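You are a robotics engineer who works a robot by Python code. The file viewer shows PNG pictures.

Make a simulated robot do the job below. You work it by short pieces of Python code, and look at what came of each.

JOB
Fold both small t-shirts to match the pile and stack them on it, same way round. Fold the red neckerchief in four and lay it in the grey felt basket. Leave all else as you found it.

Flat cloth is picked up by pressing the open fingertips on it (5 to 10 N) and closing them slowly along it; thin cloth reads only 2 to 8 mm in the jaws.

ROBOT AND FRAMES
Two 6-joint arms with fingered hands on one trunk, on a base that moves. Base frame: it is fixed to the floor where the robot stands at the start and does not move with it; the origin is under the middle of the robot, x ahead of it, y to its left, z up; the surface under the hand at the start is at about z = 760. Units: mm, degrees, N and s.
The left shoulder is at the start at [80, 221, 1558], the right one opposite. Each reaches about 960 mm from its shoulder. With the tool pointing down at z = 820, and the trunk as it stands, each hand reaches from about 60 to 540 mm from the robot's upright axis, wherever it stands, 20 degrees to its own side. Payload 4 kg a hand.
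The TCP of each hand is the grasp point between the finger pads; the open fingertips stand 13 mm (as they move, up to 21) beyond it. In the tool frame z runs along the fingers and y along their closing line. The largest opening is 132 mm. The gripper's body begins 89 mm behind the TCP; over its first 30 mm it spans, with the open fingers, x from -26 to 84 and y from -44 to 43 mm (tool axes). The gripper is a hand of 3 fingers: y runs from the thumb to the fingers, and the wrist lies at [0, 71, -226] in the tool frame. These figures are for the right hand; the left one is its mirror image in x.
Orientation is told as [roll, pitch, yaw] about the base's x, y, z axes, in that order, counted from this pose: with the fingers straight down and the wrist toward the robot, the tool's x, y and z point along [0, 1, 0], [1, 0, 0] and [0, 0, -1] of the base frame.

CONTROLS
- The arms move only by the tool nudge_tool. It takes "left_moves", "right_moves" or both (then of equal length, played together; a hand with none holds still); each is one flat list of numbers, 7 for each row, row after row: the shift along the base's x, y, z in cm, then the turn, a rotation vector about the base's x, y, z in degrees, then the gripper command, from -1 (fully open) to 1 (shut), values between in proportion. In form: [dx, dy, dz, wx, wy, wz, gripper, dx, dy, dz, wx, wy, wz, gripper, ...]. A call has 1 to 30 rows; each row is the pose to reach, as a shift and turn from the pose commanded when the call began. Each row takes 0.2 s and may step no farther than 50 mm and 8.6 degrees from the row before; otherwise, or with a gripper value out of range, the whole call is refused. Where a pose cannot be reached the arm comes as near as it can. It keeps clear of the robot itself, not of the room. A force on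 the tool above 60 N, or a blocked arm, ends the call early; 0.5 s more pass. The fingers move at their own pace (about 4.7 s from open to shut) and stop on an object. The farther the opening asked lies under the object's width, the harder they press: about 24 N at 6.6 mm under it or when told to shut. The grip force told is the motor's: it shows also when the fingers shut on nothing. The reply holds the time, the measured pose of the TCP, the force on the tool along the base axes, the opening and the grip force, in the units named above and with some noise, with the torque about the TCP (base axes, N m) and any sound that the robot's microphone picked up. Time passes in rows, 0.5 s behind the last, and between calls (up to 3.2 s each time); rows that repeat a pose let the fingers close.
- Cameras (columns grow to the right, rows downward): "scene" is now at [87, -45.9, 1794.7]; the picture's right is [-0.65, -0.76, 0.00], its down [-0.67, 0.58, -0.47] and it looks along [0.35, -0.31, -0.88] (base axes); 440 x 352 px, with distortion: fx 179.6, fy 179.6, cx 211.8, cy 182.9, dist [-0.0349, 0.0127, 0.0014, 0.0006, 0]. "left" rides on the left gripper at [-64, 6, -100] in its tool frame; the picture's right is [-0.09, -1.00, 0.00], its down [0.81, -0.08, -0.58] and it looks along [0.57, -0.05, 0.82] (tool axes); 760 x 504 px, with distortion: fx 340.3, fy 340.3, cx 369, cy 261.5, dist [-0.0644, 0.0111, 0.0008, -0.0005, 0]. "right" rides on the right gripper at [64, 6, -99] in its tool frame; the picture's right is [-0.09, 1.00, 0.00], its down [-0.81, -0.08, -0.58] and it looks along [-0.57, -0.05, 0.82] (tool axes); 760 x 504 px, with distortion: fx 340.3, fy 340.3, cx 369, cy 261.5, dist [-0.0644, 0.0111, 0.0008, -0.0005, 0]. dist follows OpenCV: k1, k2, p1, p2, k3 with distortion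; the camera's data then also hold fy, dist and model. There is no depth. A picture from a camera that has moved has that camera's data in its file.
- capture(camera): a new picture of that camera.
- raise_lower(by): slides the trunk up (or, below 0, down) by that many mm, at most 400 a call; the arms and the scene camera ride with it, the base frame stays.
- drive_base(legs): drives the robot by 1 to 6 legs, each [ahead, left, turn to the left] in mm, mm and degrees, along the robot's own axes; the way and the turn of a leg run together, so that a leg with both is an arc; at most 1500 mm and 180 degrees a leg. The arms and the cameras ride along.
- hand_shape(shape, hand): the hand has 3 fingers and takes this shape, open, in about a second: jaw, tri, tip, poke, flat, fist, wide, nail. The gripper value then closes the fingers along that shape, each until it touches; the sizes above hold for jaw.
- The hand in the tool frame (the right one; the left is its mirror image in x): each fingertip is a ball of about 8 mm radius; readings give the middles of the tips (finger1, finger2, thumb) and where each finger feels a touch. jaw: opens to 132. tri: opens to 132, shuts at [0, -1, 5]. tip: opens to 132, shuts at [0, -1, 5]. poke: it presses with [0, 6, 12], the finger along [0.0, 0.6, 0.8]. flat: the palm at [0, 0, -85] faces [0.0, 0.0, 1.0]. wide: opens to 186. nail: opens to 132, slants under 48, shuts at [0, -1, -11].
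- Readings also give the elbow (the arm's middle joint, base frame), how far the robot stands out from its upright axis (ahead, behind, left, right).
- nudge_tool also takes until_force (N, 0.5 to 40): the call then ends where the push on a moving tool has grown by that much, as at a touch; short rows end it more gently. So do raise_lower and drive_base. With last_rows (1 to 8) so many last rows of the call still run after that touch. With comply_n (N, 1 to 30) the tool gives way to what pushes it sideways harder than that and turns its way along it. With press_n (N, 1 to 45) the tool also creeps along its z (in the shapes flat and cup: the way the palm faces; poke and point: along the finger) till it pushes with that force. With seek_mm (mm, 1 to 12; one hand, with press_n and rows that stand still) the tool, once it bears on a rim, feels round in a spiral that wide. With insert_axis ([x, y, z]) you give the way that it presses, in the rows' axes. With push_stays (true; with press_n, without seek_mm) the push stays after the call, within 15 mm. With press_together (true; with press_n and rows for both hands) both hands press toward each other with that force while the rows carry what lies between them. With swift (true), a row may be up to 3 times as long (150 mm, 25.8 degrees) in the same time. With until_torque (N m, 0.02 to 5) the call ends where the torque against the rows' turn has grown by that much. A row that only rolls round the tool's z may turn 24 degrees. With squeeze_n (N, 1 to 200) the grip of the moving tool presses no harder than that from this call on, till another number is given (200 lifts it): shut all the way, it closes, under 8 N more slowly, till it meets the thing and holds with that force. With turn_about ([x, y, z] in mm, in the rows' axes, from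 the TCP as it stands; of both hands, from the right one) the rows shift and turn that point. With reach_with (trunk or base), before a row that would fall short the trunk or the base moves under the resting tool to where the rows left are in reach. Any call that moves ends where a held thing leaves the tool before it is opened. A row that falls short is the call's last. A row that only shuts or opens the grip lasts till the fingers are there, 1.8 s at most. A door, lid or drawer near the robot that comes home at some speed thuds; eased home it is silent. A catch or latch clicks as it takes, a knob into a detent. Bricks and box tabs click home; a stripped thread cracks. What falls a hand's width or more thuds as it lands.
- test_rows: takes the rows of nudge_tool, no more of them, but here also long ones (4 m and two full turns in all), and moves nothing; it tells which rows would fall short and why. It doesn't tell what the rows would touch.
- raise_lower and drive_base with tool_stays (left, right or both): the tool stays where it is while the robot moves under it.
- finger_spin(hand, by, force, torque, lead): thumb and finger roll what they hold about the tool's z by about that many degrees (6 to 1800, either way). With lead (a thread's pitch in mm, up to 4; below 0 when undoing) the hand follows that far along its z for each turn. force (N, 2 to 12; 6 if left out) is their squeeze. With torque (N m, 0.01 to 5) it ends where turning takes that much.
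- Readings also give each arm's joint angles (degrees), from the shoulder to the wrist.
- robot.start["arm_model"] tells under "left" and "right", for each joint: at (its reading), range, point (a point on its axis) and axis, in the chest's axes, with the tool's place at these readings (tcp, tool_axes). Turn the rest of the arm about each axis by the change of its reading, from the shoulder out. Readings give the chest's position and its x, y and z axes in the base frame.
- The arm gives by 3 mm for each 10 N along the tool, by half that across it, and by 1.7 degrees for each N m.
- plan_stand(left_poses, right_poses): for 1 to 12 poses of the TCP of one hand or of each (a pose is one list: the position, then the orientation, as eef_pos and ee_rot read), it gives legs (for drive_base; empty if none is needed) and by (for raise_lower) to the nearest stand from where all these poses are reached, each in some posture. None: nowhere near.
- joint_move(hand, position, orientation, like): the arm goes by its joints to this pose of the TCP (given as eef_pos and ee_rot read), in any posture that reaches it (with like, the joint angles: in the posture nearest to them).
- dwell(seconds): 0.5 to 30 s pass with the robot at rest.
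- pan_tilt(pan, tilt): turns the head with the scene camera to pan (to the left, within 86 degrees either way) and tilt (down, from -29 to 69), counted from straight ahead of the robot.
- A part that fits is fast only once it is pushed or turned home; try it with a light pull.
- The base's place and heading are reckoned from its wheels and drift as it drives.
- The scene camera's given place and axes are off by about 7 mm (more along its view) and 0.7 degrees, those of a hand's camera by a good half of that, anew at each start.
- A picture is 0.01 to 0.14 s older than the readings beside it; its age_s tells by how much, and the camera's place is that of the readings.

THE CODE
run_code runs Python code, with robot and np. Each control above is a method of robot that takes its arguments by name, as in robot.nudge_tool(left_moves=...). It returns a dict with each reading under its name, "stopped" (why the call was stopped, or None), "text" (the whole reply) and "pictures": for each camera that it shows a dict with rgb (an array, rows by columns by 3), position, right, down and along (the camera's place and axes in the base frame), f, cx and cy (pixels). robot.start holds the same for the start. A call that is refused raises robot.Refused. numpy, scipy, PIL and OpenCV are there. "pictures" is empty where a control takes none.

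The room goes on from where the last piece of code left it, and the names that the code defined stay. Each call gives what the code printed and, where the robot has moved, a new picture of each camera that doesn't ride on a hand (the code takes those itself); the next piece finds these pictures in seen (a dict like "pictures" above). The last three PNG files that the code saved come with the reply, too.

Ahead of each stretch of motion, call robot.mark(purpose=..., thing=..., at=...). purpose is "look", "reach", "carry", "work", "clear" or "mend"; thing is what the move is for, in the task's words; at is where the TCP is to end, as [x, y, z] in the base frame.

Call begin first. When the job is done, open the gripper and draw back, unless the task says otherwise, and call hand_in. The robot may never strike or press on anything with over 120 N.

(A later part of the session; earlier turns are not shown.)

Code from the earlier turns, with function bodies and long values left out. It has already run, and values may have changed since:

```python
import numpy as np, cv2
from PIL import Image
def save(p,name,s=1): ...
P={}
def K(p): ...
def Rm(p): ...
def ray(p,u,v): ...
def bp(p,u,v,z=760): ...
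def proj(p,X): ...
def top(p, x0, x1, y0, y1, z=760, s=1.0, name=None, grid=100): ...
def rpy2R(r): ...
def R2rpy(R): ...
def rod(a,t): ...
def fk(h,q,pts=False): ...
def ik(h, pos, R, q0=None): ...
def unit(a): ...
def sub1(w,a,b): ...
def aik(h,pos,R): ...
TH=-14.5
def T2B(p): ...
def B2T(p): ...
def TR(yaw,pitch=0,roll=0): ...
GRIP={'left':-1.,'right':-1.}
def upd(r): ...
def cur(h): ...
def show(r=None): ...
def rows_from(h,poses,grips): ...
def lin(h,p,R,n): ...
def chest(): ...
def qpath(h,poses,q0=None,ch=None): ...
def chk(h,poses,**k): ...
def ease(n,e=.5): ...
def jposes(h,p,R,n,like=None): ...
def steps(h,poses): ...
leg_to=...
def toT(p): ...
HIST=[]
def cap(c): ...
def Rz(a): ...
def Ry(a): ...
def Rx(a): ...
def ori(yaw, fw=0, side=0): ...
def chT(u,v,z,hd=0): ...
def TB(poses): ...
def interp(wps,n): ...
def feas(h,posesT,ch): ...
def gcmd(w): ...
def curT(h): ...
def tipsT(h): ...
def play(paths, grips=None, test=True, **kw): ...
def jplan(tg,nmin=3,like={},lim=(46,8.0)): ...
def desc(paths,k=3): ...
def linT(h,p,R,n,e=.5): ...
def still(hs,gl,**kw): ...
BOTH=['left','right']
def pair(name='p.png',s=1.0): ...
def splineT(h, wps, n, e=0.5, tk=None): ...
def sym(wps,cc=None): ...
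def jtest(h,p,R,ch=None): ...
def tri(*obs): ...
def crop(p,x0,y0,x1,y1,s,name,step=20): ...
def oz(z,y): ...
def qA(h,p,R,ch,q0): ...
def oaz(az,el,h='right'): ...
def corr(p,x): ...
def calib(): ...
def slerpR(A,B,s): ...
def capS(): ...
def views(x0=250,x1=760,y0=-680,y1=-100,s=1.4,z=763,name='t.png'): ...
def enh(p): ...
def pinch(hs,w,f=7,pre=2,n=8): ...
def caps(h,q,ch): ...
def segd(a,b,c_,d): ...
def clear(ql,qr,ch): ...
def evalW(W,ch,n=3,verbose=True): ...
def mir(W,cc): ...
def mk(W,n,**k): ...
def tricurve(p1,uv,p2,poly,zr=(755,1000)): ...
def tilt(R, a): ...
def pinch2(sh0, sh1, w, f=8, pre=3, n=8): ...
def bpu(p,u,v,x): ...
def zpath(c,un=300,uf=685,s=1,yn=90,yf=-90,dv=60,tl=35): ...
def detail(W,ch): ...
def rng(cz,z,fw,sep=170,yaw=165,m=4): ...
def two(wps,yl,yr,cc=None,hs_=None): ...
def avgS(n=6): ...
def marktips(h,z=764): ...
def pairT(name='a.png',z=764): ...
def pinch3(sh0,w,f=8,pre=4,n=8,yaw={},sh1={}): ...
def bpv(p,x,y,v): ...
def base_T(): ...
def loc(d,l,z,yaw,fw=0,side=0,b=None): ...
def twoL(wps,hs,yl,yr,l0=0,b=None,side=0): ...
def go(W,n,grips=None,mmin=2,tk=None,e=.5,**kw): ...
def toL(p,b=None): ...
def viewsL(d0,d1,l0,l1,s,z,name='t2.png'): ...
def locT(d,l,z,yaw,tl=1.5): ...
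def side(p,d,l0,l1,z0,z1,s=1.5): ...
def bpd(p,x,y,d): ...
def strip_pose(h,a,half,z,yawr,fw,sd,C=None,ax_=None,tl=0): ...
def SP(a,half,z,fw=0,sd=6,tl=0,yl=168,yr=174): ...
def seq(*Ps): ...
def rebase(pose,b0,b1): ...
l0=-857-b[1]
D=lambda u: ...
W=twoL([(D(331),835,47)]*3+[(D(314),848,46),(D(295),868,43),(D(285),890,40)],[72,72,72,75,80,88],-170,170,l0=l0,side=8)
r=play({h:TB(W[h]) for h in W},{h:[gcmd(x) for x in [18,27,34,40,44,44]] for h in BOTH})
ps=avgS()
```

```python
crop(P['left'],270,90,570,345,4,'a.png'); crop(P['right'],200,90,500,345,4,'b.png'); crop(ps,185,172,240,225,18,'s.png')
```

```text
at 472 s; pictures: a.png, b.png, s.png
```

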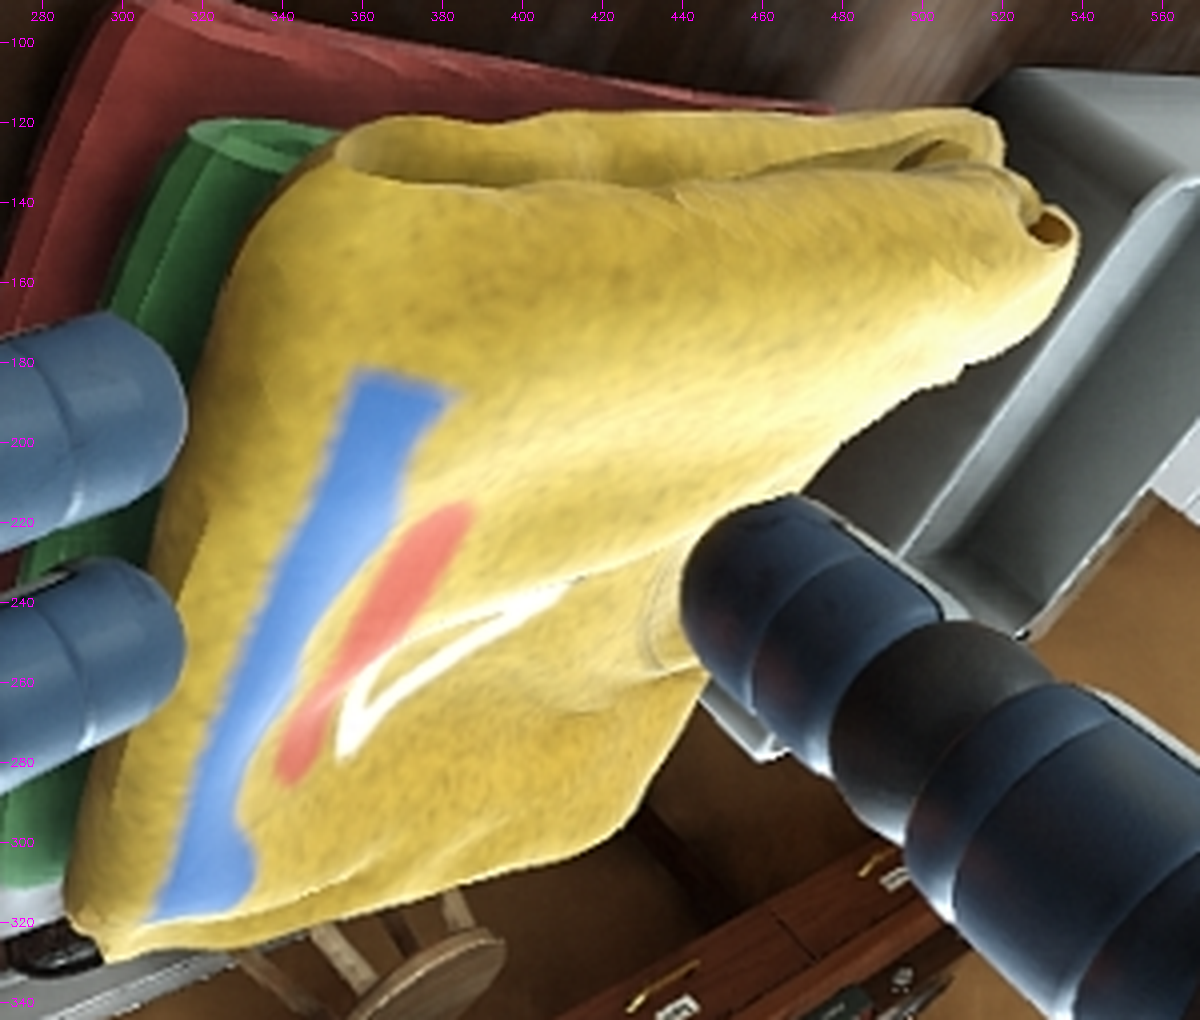

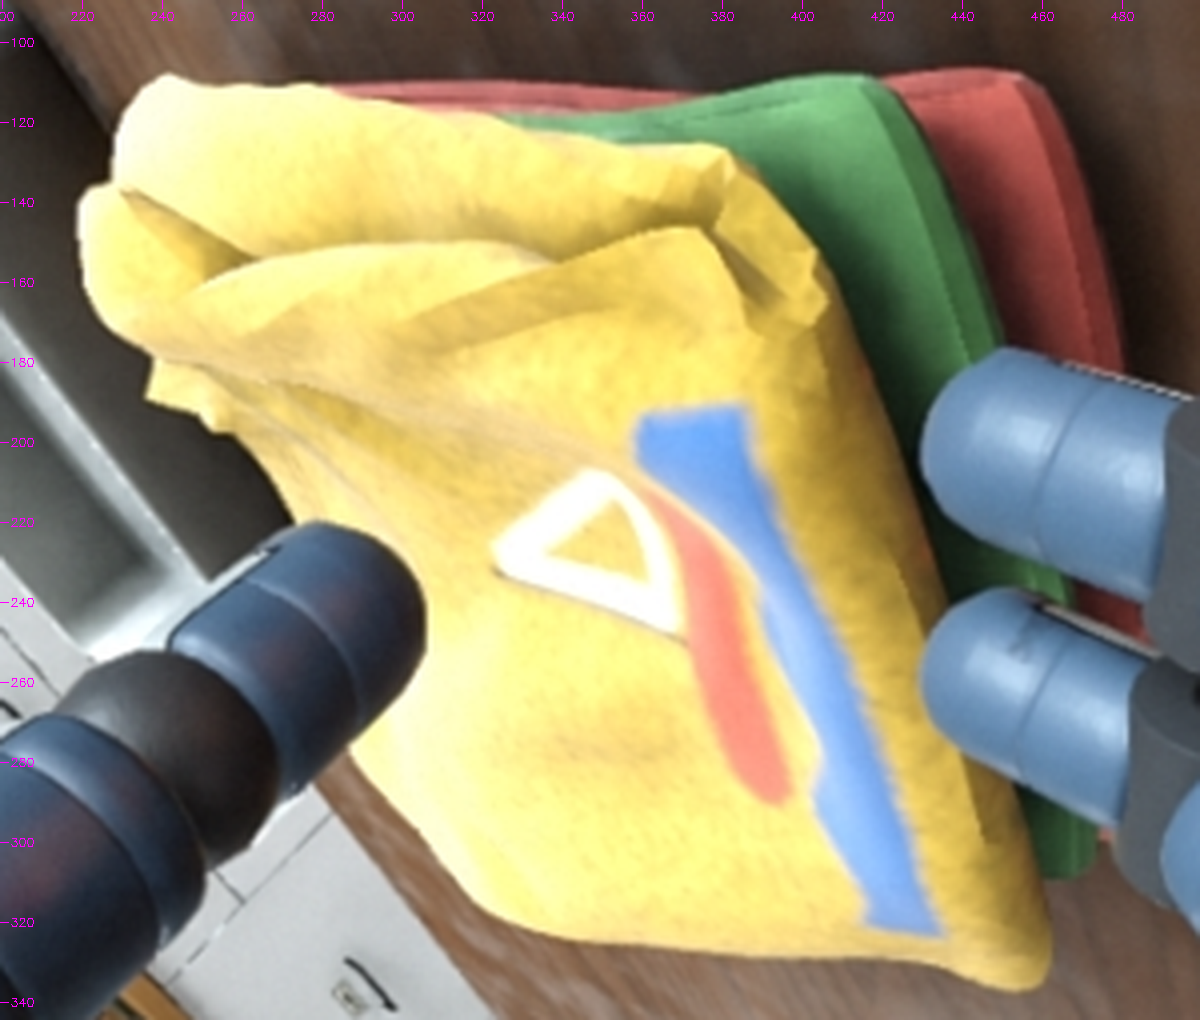

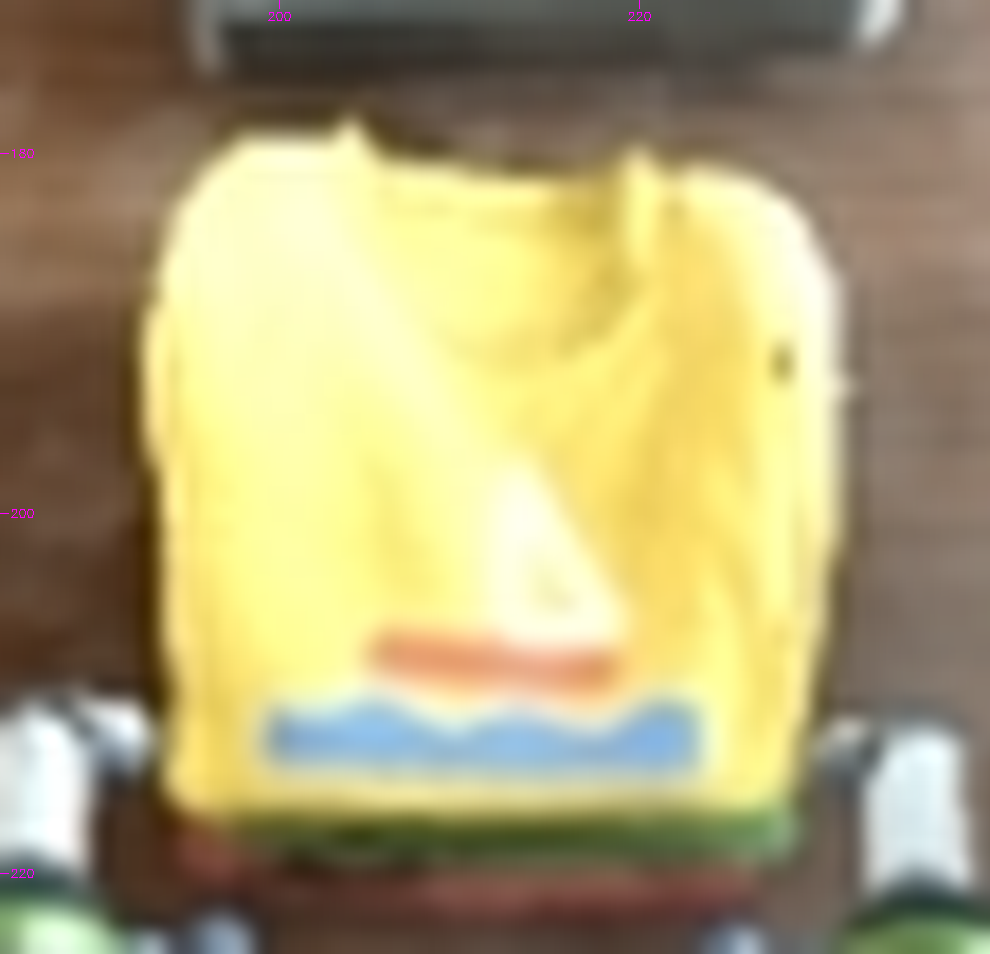

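```python
L_,R_=P['left'],P['right']
print('blue L',tri((L_,358,182),(R_,435,323)),'blue R',tri((L_,308,319),(R_,387,191)))
print('mast top',tri((L_,413,234),(R_,322,231)),'sail corner',tri((L_,356,279),(R_,350,208)))
print('hull L',tri((L_,385,216),(R_,394,290)))
print('collar R pt',tri((R_,236,189),(ps,219.8,180)),'collar L pt',tri((L_,537,150),(ps,204,178.3)))
print('spine L',tri((L_,355,128),(R_,458,336)),'spine R',tri((L_,297,329),(R_,378,147)))
print('hem R corner',tri((R_,240,110),(ps,230,186)),'hem L',tri((L_,515,119),(ps,194,185)))
```

```text
blue L (array([ 335.7, -789.6,  826.3]), [0.4, 0.4]) blue R (array([ 335. , -918.6,  826.8]), [1.4, 1.4])
mast top (array([ 440. , -860.3,  815.8]), [1.0, 1.0]) sail corner (array([ 382.7, -895.6,  819.8]), [0.2, 0.2])
hull L (array([ 369. , -817.8,  827.2]), [1.5, 1.5])
collar R pt (array([ 540.2, -898.7,  821.4]), [4.6, 4.6]) collar L pt (array([ 557.8, -786. ,  817.6]), [17.4, 17.4])
spine L (array([ 327.1, -761.7,  816.6]), [1.1, 1.1]) spine R (array([ 335.5, -943. ,  819.7]), [0.6, 0.6])
hem R corner (array([ 520.9, -960.3,  781.9]), [4.7, 4.7]) hem L (array([ 511.7, -746.9,  807.4]), [1.9, 1.9])
at 472 s; pictures: none, as the robot has not moved
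```

```python
b=base_T(); l0=-855-b[1]
W=twoL([(D(380),885,18),(D(462),860,3),(D(468),800,0)],[115,135,134],-174,174,l0=l0,side=3)
print(evalW(W,chest()))
robot.mark(purpose='work',thing='yellow t-shirt (square its sides with the pile)',at=T2B([468,-855-92,815]).tolist())
r=go(W,12,grips={h:[GRIP[h],gcmd(72),gcmd(72)] for h in BOTH})
pair('a.png'); print(tipsT('left').round(),tipsT('right').round())
```

```text
({'left': 14, 'right': 19}, 95)
left min margin 14 max step 17 end q [ -10.    3.    0.   78.  -12.  -42. -156.]
right min margin 19 max step 15 end q [ -14.    4.    0.   77.  -15.  -43. -151.]
  rows 12 steps [30.3  5.1]
t 474.8 stopped None chestT [ -58. -868. 1490.] base [-276.0, -821.4, -14.5]
  left T [ 469.2 -721.1  799.5] rpy [   3.3   -0.4 -173.6] F [ 0.1 -0.3  0.4] w 71.6 gf 0.0 q [ -10    2    0   79  -12  -43 -156]
  right T [ 468.9 -989.2  799.3] rpy [ -3.3  -0.4 173.8] F [ 0.1 -0.6  0.7] w 71.6 gf 0.1 q [ -14    3    0   78  -15  -43 -151]
[[ 424. -714.  794.]
 [ 427. -739.  796.]
 [ 514. -717.  796.]] [[ 424. -996.  794.]
 [ 427. -972.  796.]
 [ 513. -994.  795.]]
at 475 s; pictures: scene, a.png
```

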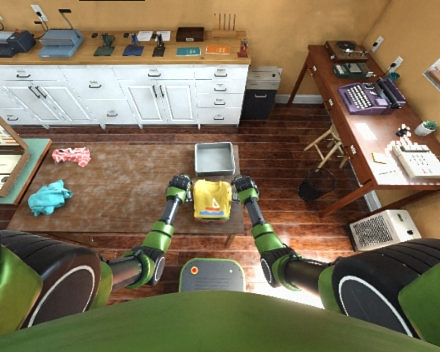

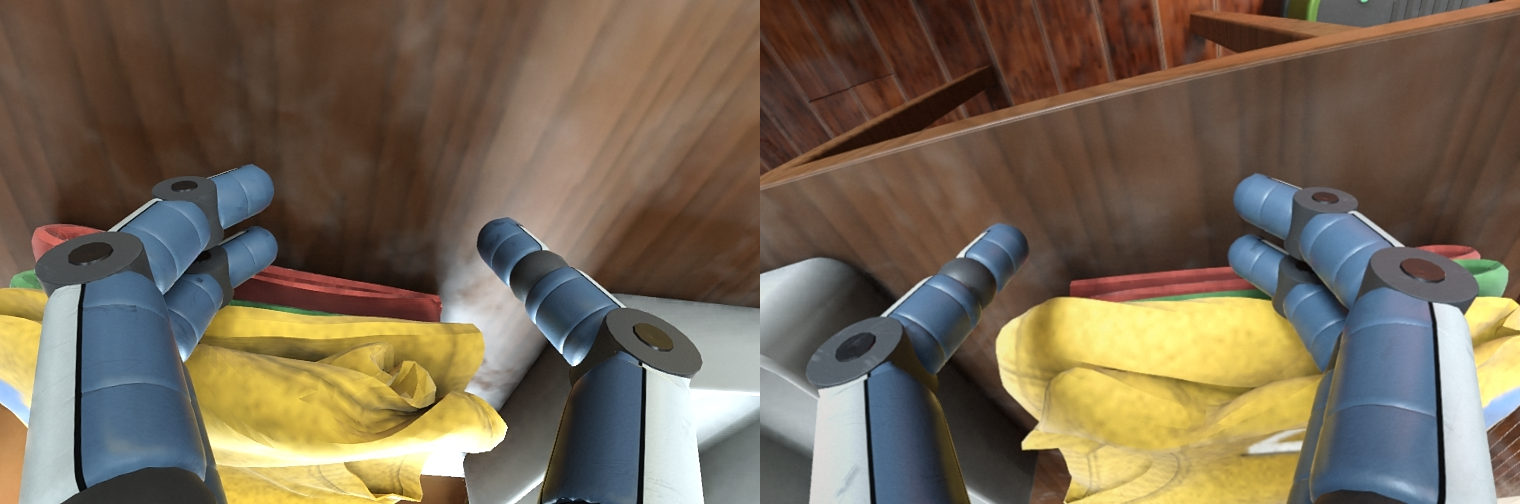

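```python
W=twoL([(D(464),800,0),(D(464),803,0),(D(464),816,0)],[121,108,99],[-181,-183,-183],[181,184,184],l0=l0,side=3)
r=go(W,7); print(tipsT('left').round(),tipsT('right').round())
robot.mark(purpose='clear',thing='yellow t-shirt',at=T2B([450,-855-135,900]).tolist())
W=twoL([(D(464),826,0),(D(460),860,2),(D(450),905,5)],[116,130,135],[-181,-176,-172],[181,176,172],l0=l0,side=3)
r=go(W,7)
pair('a.png'); ps=avgS(); top(ps,250,750,-1080,-630,z=815,s=1.7,grid=50,name='b.png')
views(280,600,-1000,-710,2.4,808,name='t2.png')
```

```text
left min margin 6 max step 3 end q [ -14.    2.    0.   81.   -7.  -44. -164.]
right min margin 9 max step 3 end q [ -17.    3.    0.   80.   -9.  -44. -161.]
  rows 7 steps [10.4  2.3]
t 476.8 stopped None chestT [ -58. -868. 1490.] base [-276.0, -821.4, -14.5]
  left T [ 463.2 -754.2  815.2] rpy [  2.3   0.4 176.2] F [-0.   5.4 -0.9] w 71.9 gf 0.0 q [ -14    1    0   82   -7  -44 -165]
  right T [ 463.  -955.5  815.1] rpy [  -2.3    0.3 -175.4] F [ 0.  -5.8 -0.5] w 72.3 gf 0.1 q [ -18    2    0   81  -10  -44 -162]
[[ 420. -739.  810.]
 [ 418. -763.  810.]
 [ 508. -758.  812.]] [[ 420. -971.  810.]
 [ 417. -947.  810.]
 [ 507. -952.  811.]]
left min margin 7 max step 4 end q [ -12.   -5.    0.  103.  -14.  -55. -155.]
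right min margin 11 max step 4 end q [ -16.   -4.    0.  102.  -17.  -56. -151.]
  rows 7 steps [19.   2.6]
t 479.1 stopped None chestT [ -59. -867. 1490.] base [-276.0, -821.4, -14.5]
  left T [ 450.5 -722.   905.7] rpy [   4.3    4.3 -171. ] F [ 0.  -0.4 -0.6] w 71.6 gf 0.1 q [ -12   -5    0  103  -14  -56 -154]
  right T [ 450.4 -988.4  905.6] rpy [ -4.1   4.5 171.3] F [-0.4 -0.7 -1. ] w 71.6 gf 0.1 q [ -16   -4    0  103  -17  -57 -150]
at 479 s; pictures: scene, a.png, b.png, t2.png
```

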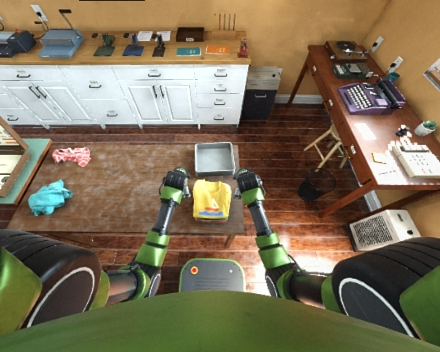

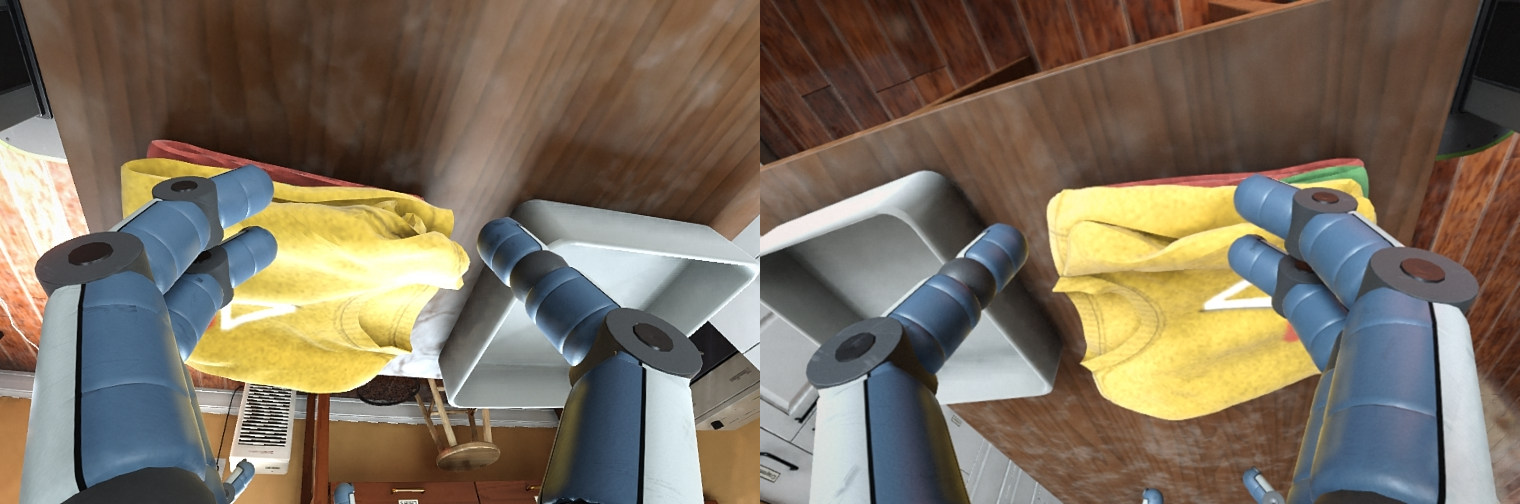

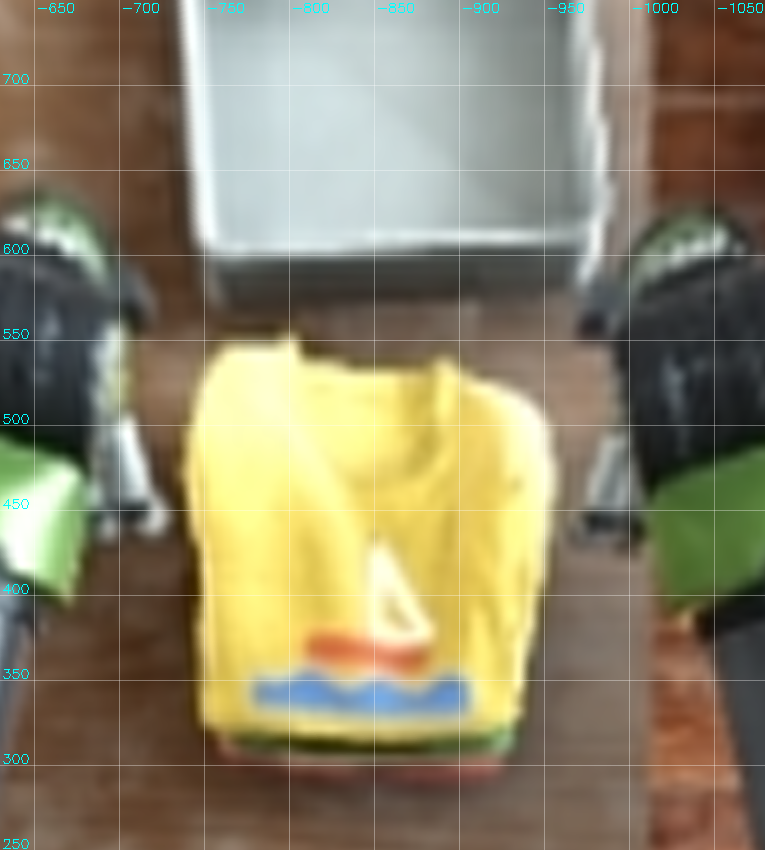

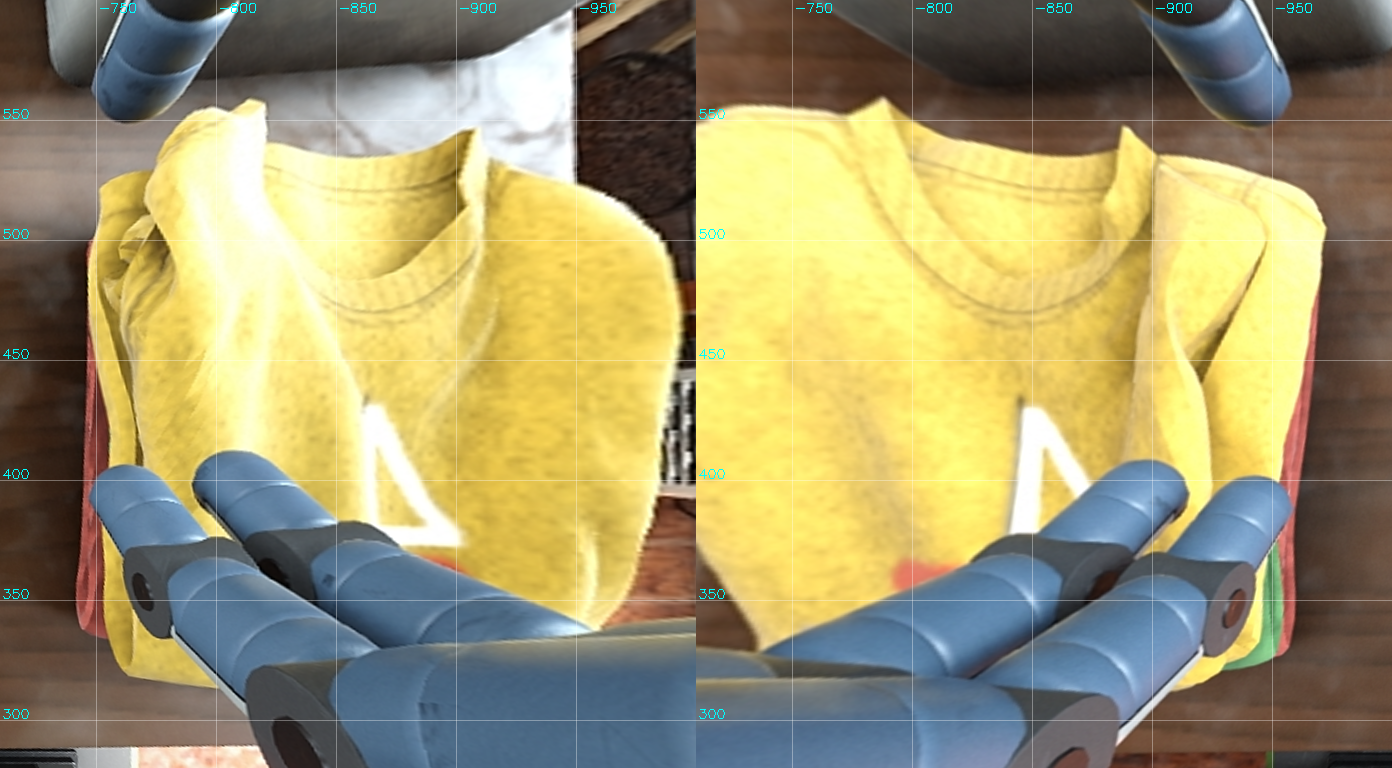

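```python
cands=[]
for c_,t,p in HIST:
    if c_=='scene': continue
    q=np.array([470,90,785.]); d=q-np.array(p['position']); 
    if d@np.array(p['along'])<=0: continue
    uv=proj(p,q)
    if -60<uv[0]<820 and -60<uv[1]<560:
        rgb=p['rgb'].astype(int); m=((rgb[...,1]-rgb[...,0]>45)&(rgb[...,2]-rgb[...,0]>40)&(abs(rgb[...,1]-rgb[...,2])<28))
        cands.append((int(m.sum()),c_,round(t),p,m))
cands.sort(key=lambda x:-x[0]); print([(a,b_,t,np.round(p['position'])) for a,b_,t,p,m in cands[:10]])
tiles=[]; seen_t=set()
for a,c_,t,p,m in cands:
    if (c_,t//6) in seen_t: continue
    seen_t.add((c_,t//6)); ys,xs=np.nonzero(m); x0,x1,y0,y1=[int(v) for v in (np.percentile(xs,1)-15,np.percentile(xs,99)+15,np.percentile(ys,1)-15,np.percentile(ys,99)+15)]
    im=Image.fromarray(p['rgb'][max(y0,0):y1,max(x0,0):x1]); s=min(520/im.width,420/im.height); im=im.resize((int(im.width*s),int(im.height*s)),Image.LANCZOS)
    T_=np.zeros((420,520,3),np.uint8); T_[:im.height,:im.width]=np.array(im); cv2.putText(T_,f'{c_} {t}',(5,15),0,.5,(255,255,0),1); tiles.append(T_)
    if len(tiles)==6: break
Image.fromarray(np.vstack([np.hstack(tiles[:3]),np.hstack(tiles[3:6])])).save('a.png')
```

```text
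[(18235, 'left', 7, array([ 391., -221., 1076.])), (12615, 'left', 9, array([ 438., -183., 1077.])), (12492, 'left', 390, array([ 389., -140., 1185.])), (7647, 'right', 177, array([ 739., -551., 1227.])), (6649, 'right', 213, array([ 418., -481., 1004.])), (6641, 'right', 213, array([ 418., -481., 1004.])), (6590, 'right', 104, array([ 379., -425.,  861.])), (6422, 'right', 104, array([ 379., -425.,  861.])), (5953, 'right', 446, array([ 384., -415.,  952.])), (5582, 'right', 108, array([ 378., -444.,  946.]))]
at 479 s; pictures: a.png
```

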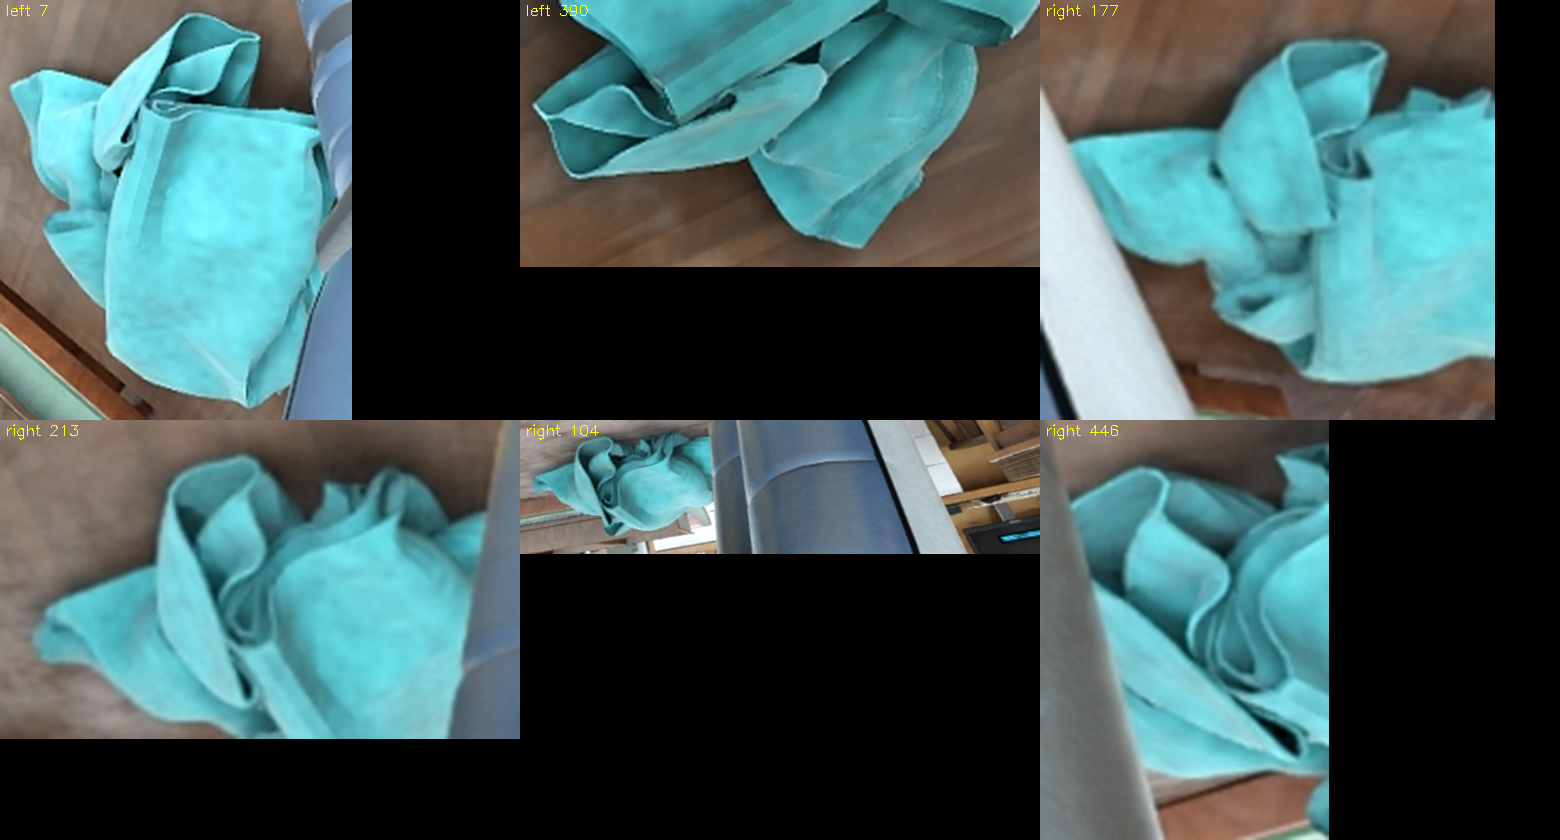

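```python
robot.mark(purpose='reach',thing='turquoise t-shirt',at=T2B([520,125,950]).tolist())
r=upd(robot.raise_lower(by=45))
leg=leg_to([0,-10],TH); print(leg)
r=upd(robot.drive_base(legs=[leg])); show(r); print(base_T())
pair('a.png'); ps=avgS(); views(300,660,-90,270,2.2,785,name='t2.png'); save(ps,'s.png',2.5)
```

```text
[61.64342817807736, 854.366390926009, 0.0]
t 485.0 stopped None chestT [   5.  -23. 1535.] base [-1.9, -22.3, -14.2]
  left T [514.2 125.1 951.1] rpy [   4.2    4.3 -170.8] F [-0.1 -0.2 -0.4] w 71.6 gf 0.0 q [ -12   -5    0  104  -14  -56 -154]
  right T [ 515.5 -141.5  950.9] rpy [ -4.1   4.4 171.5] F [-0.3 -0.6  0.1] w 71.6 gf 0.1 q [ -16   -4    0  103  -17  -57 -150]
(np.float64(3.7439935736956382), np.float64(-22.065414388135242), 0.3000000000000007)
at 485 s; pictures: scene, a.png, t2.png, s.png
```

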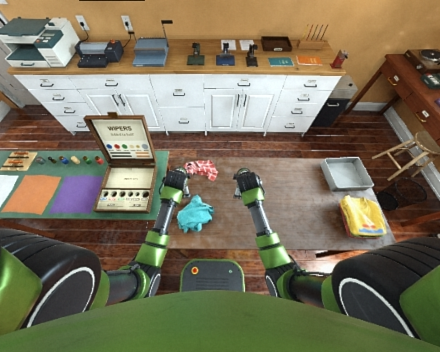

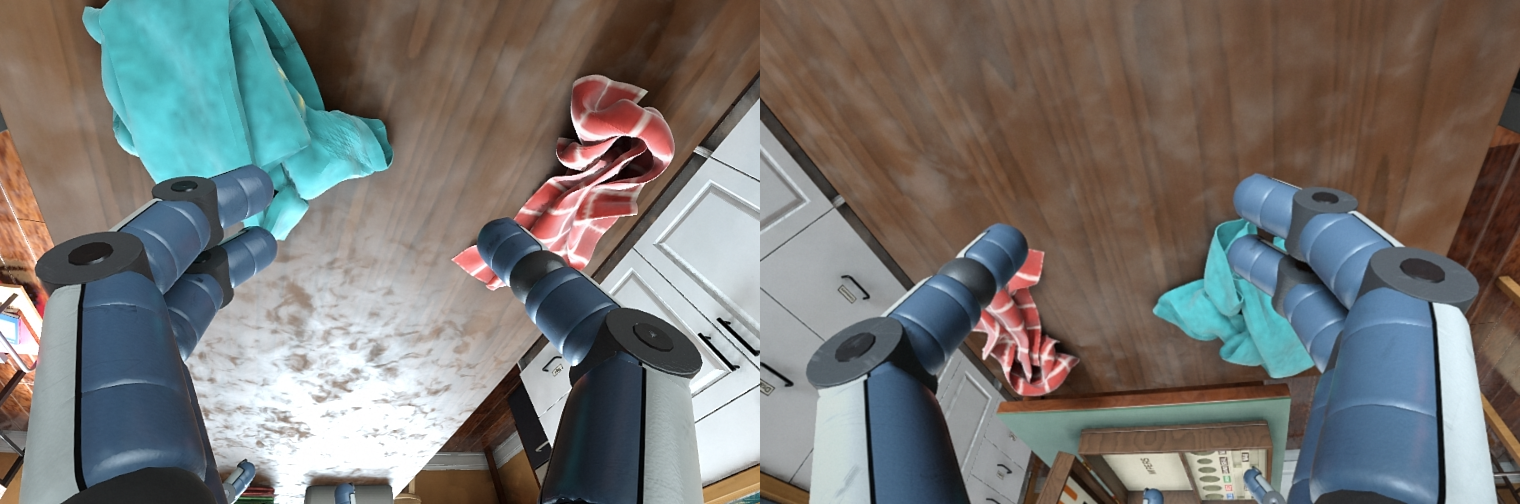

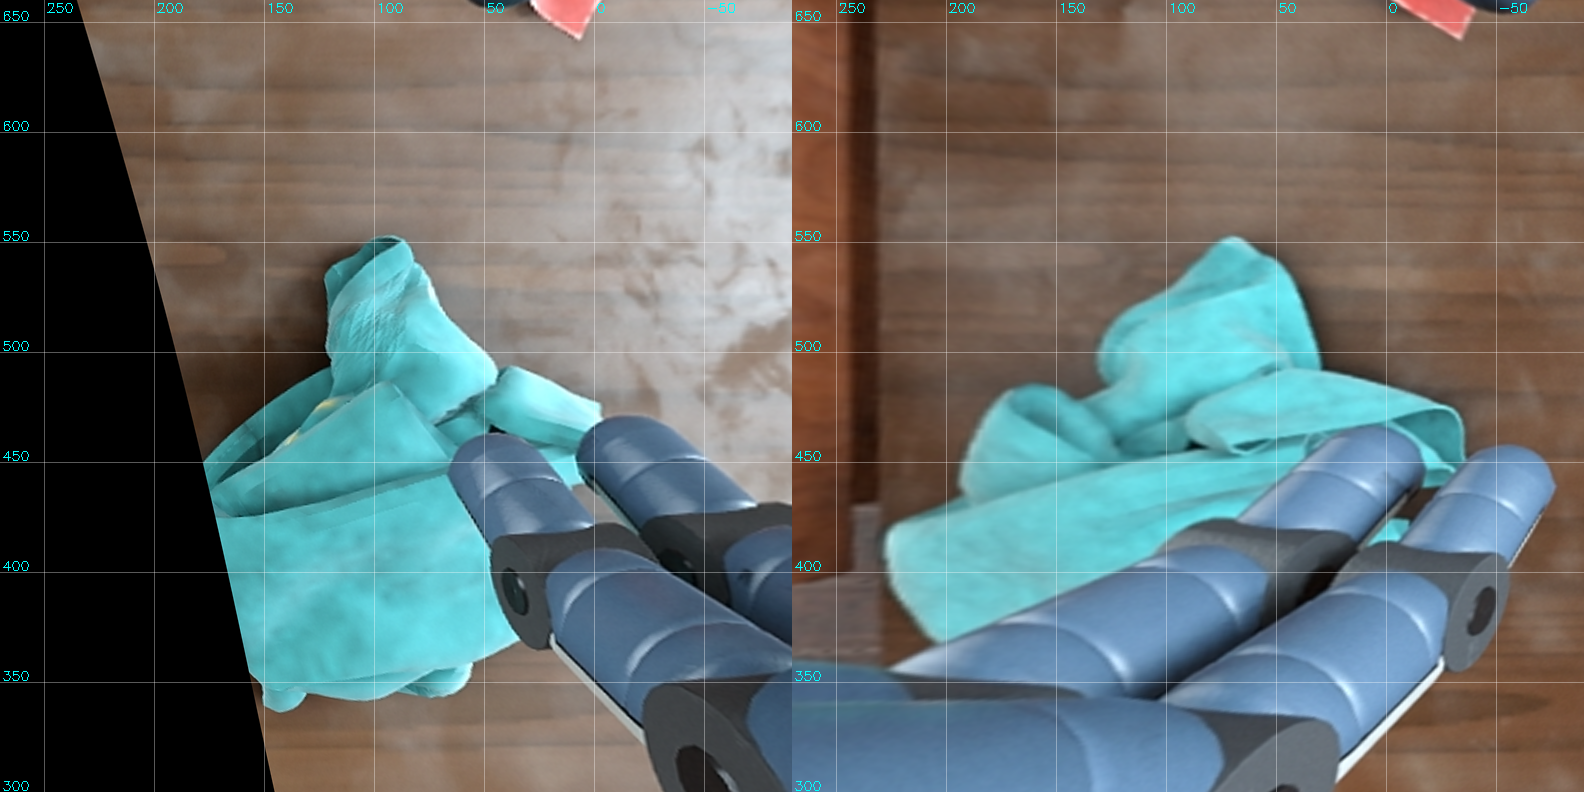

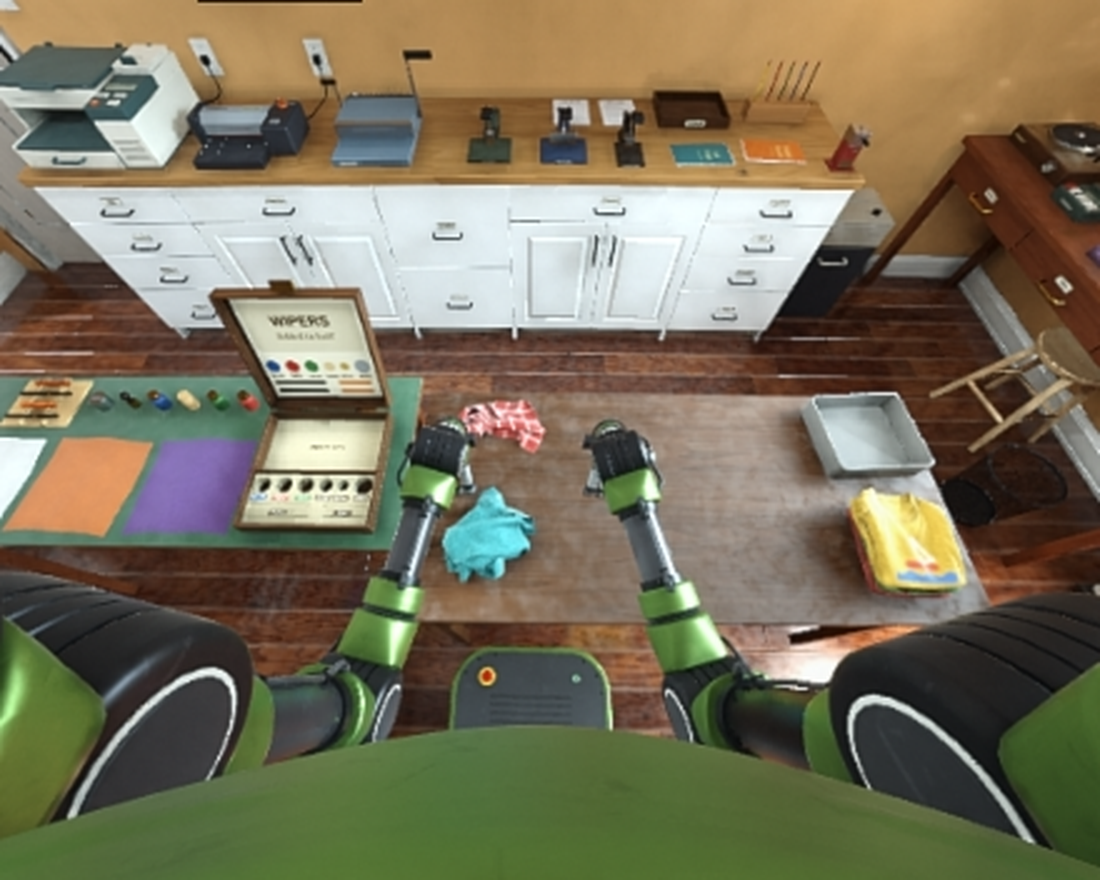

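```python
crop(enh(P['left']),70,0,410,260,4,'a.png'); crop(enh(P['right']),380,200,580,400,5,'b.png')
top(ps,150,950,-1100,350,z=760,s=1.0,grid=50,name='c.png')
```

```text
at 485 s; pictures: a.png, b.png, c.png
```

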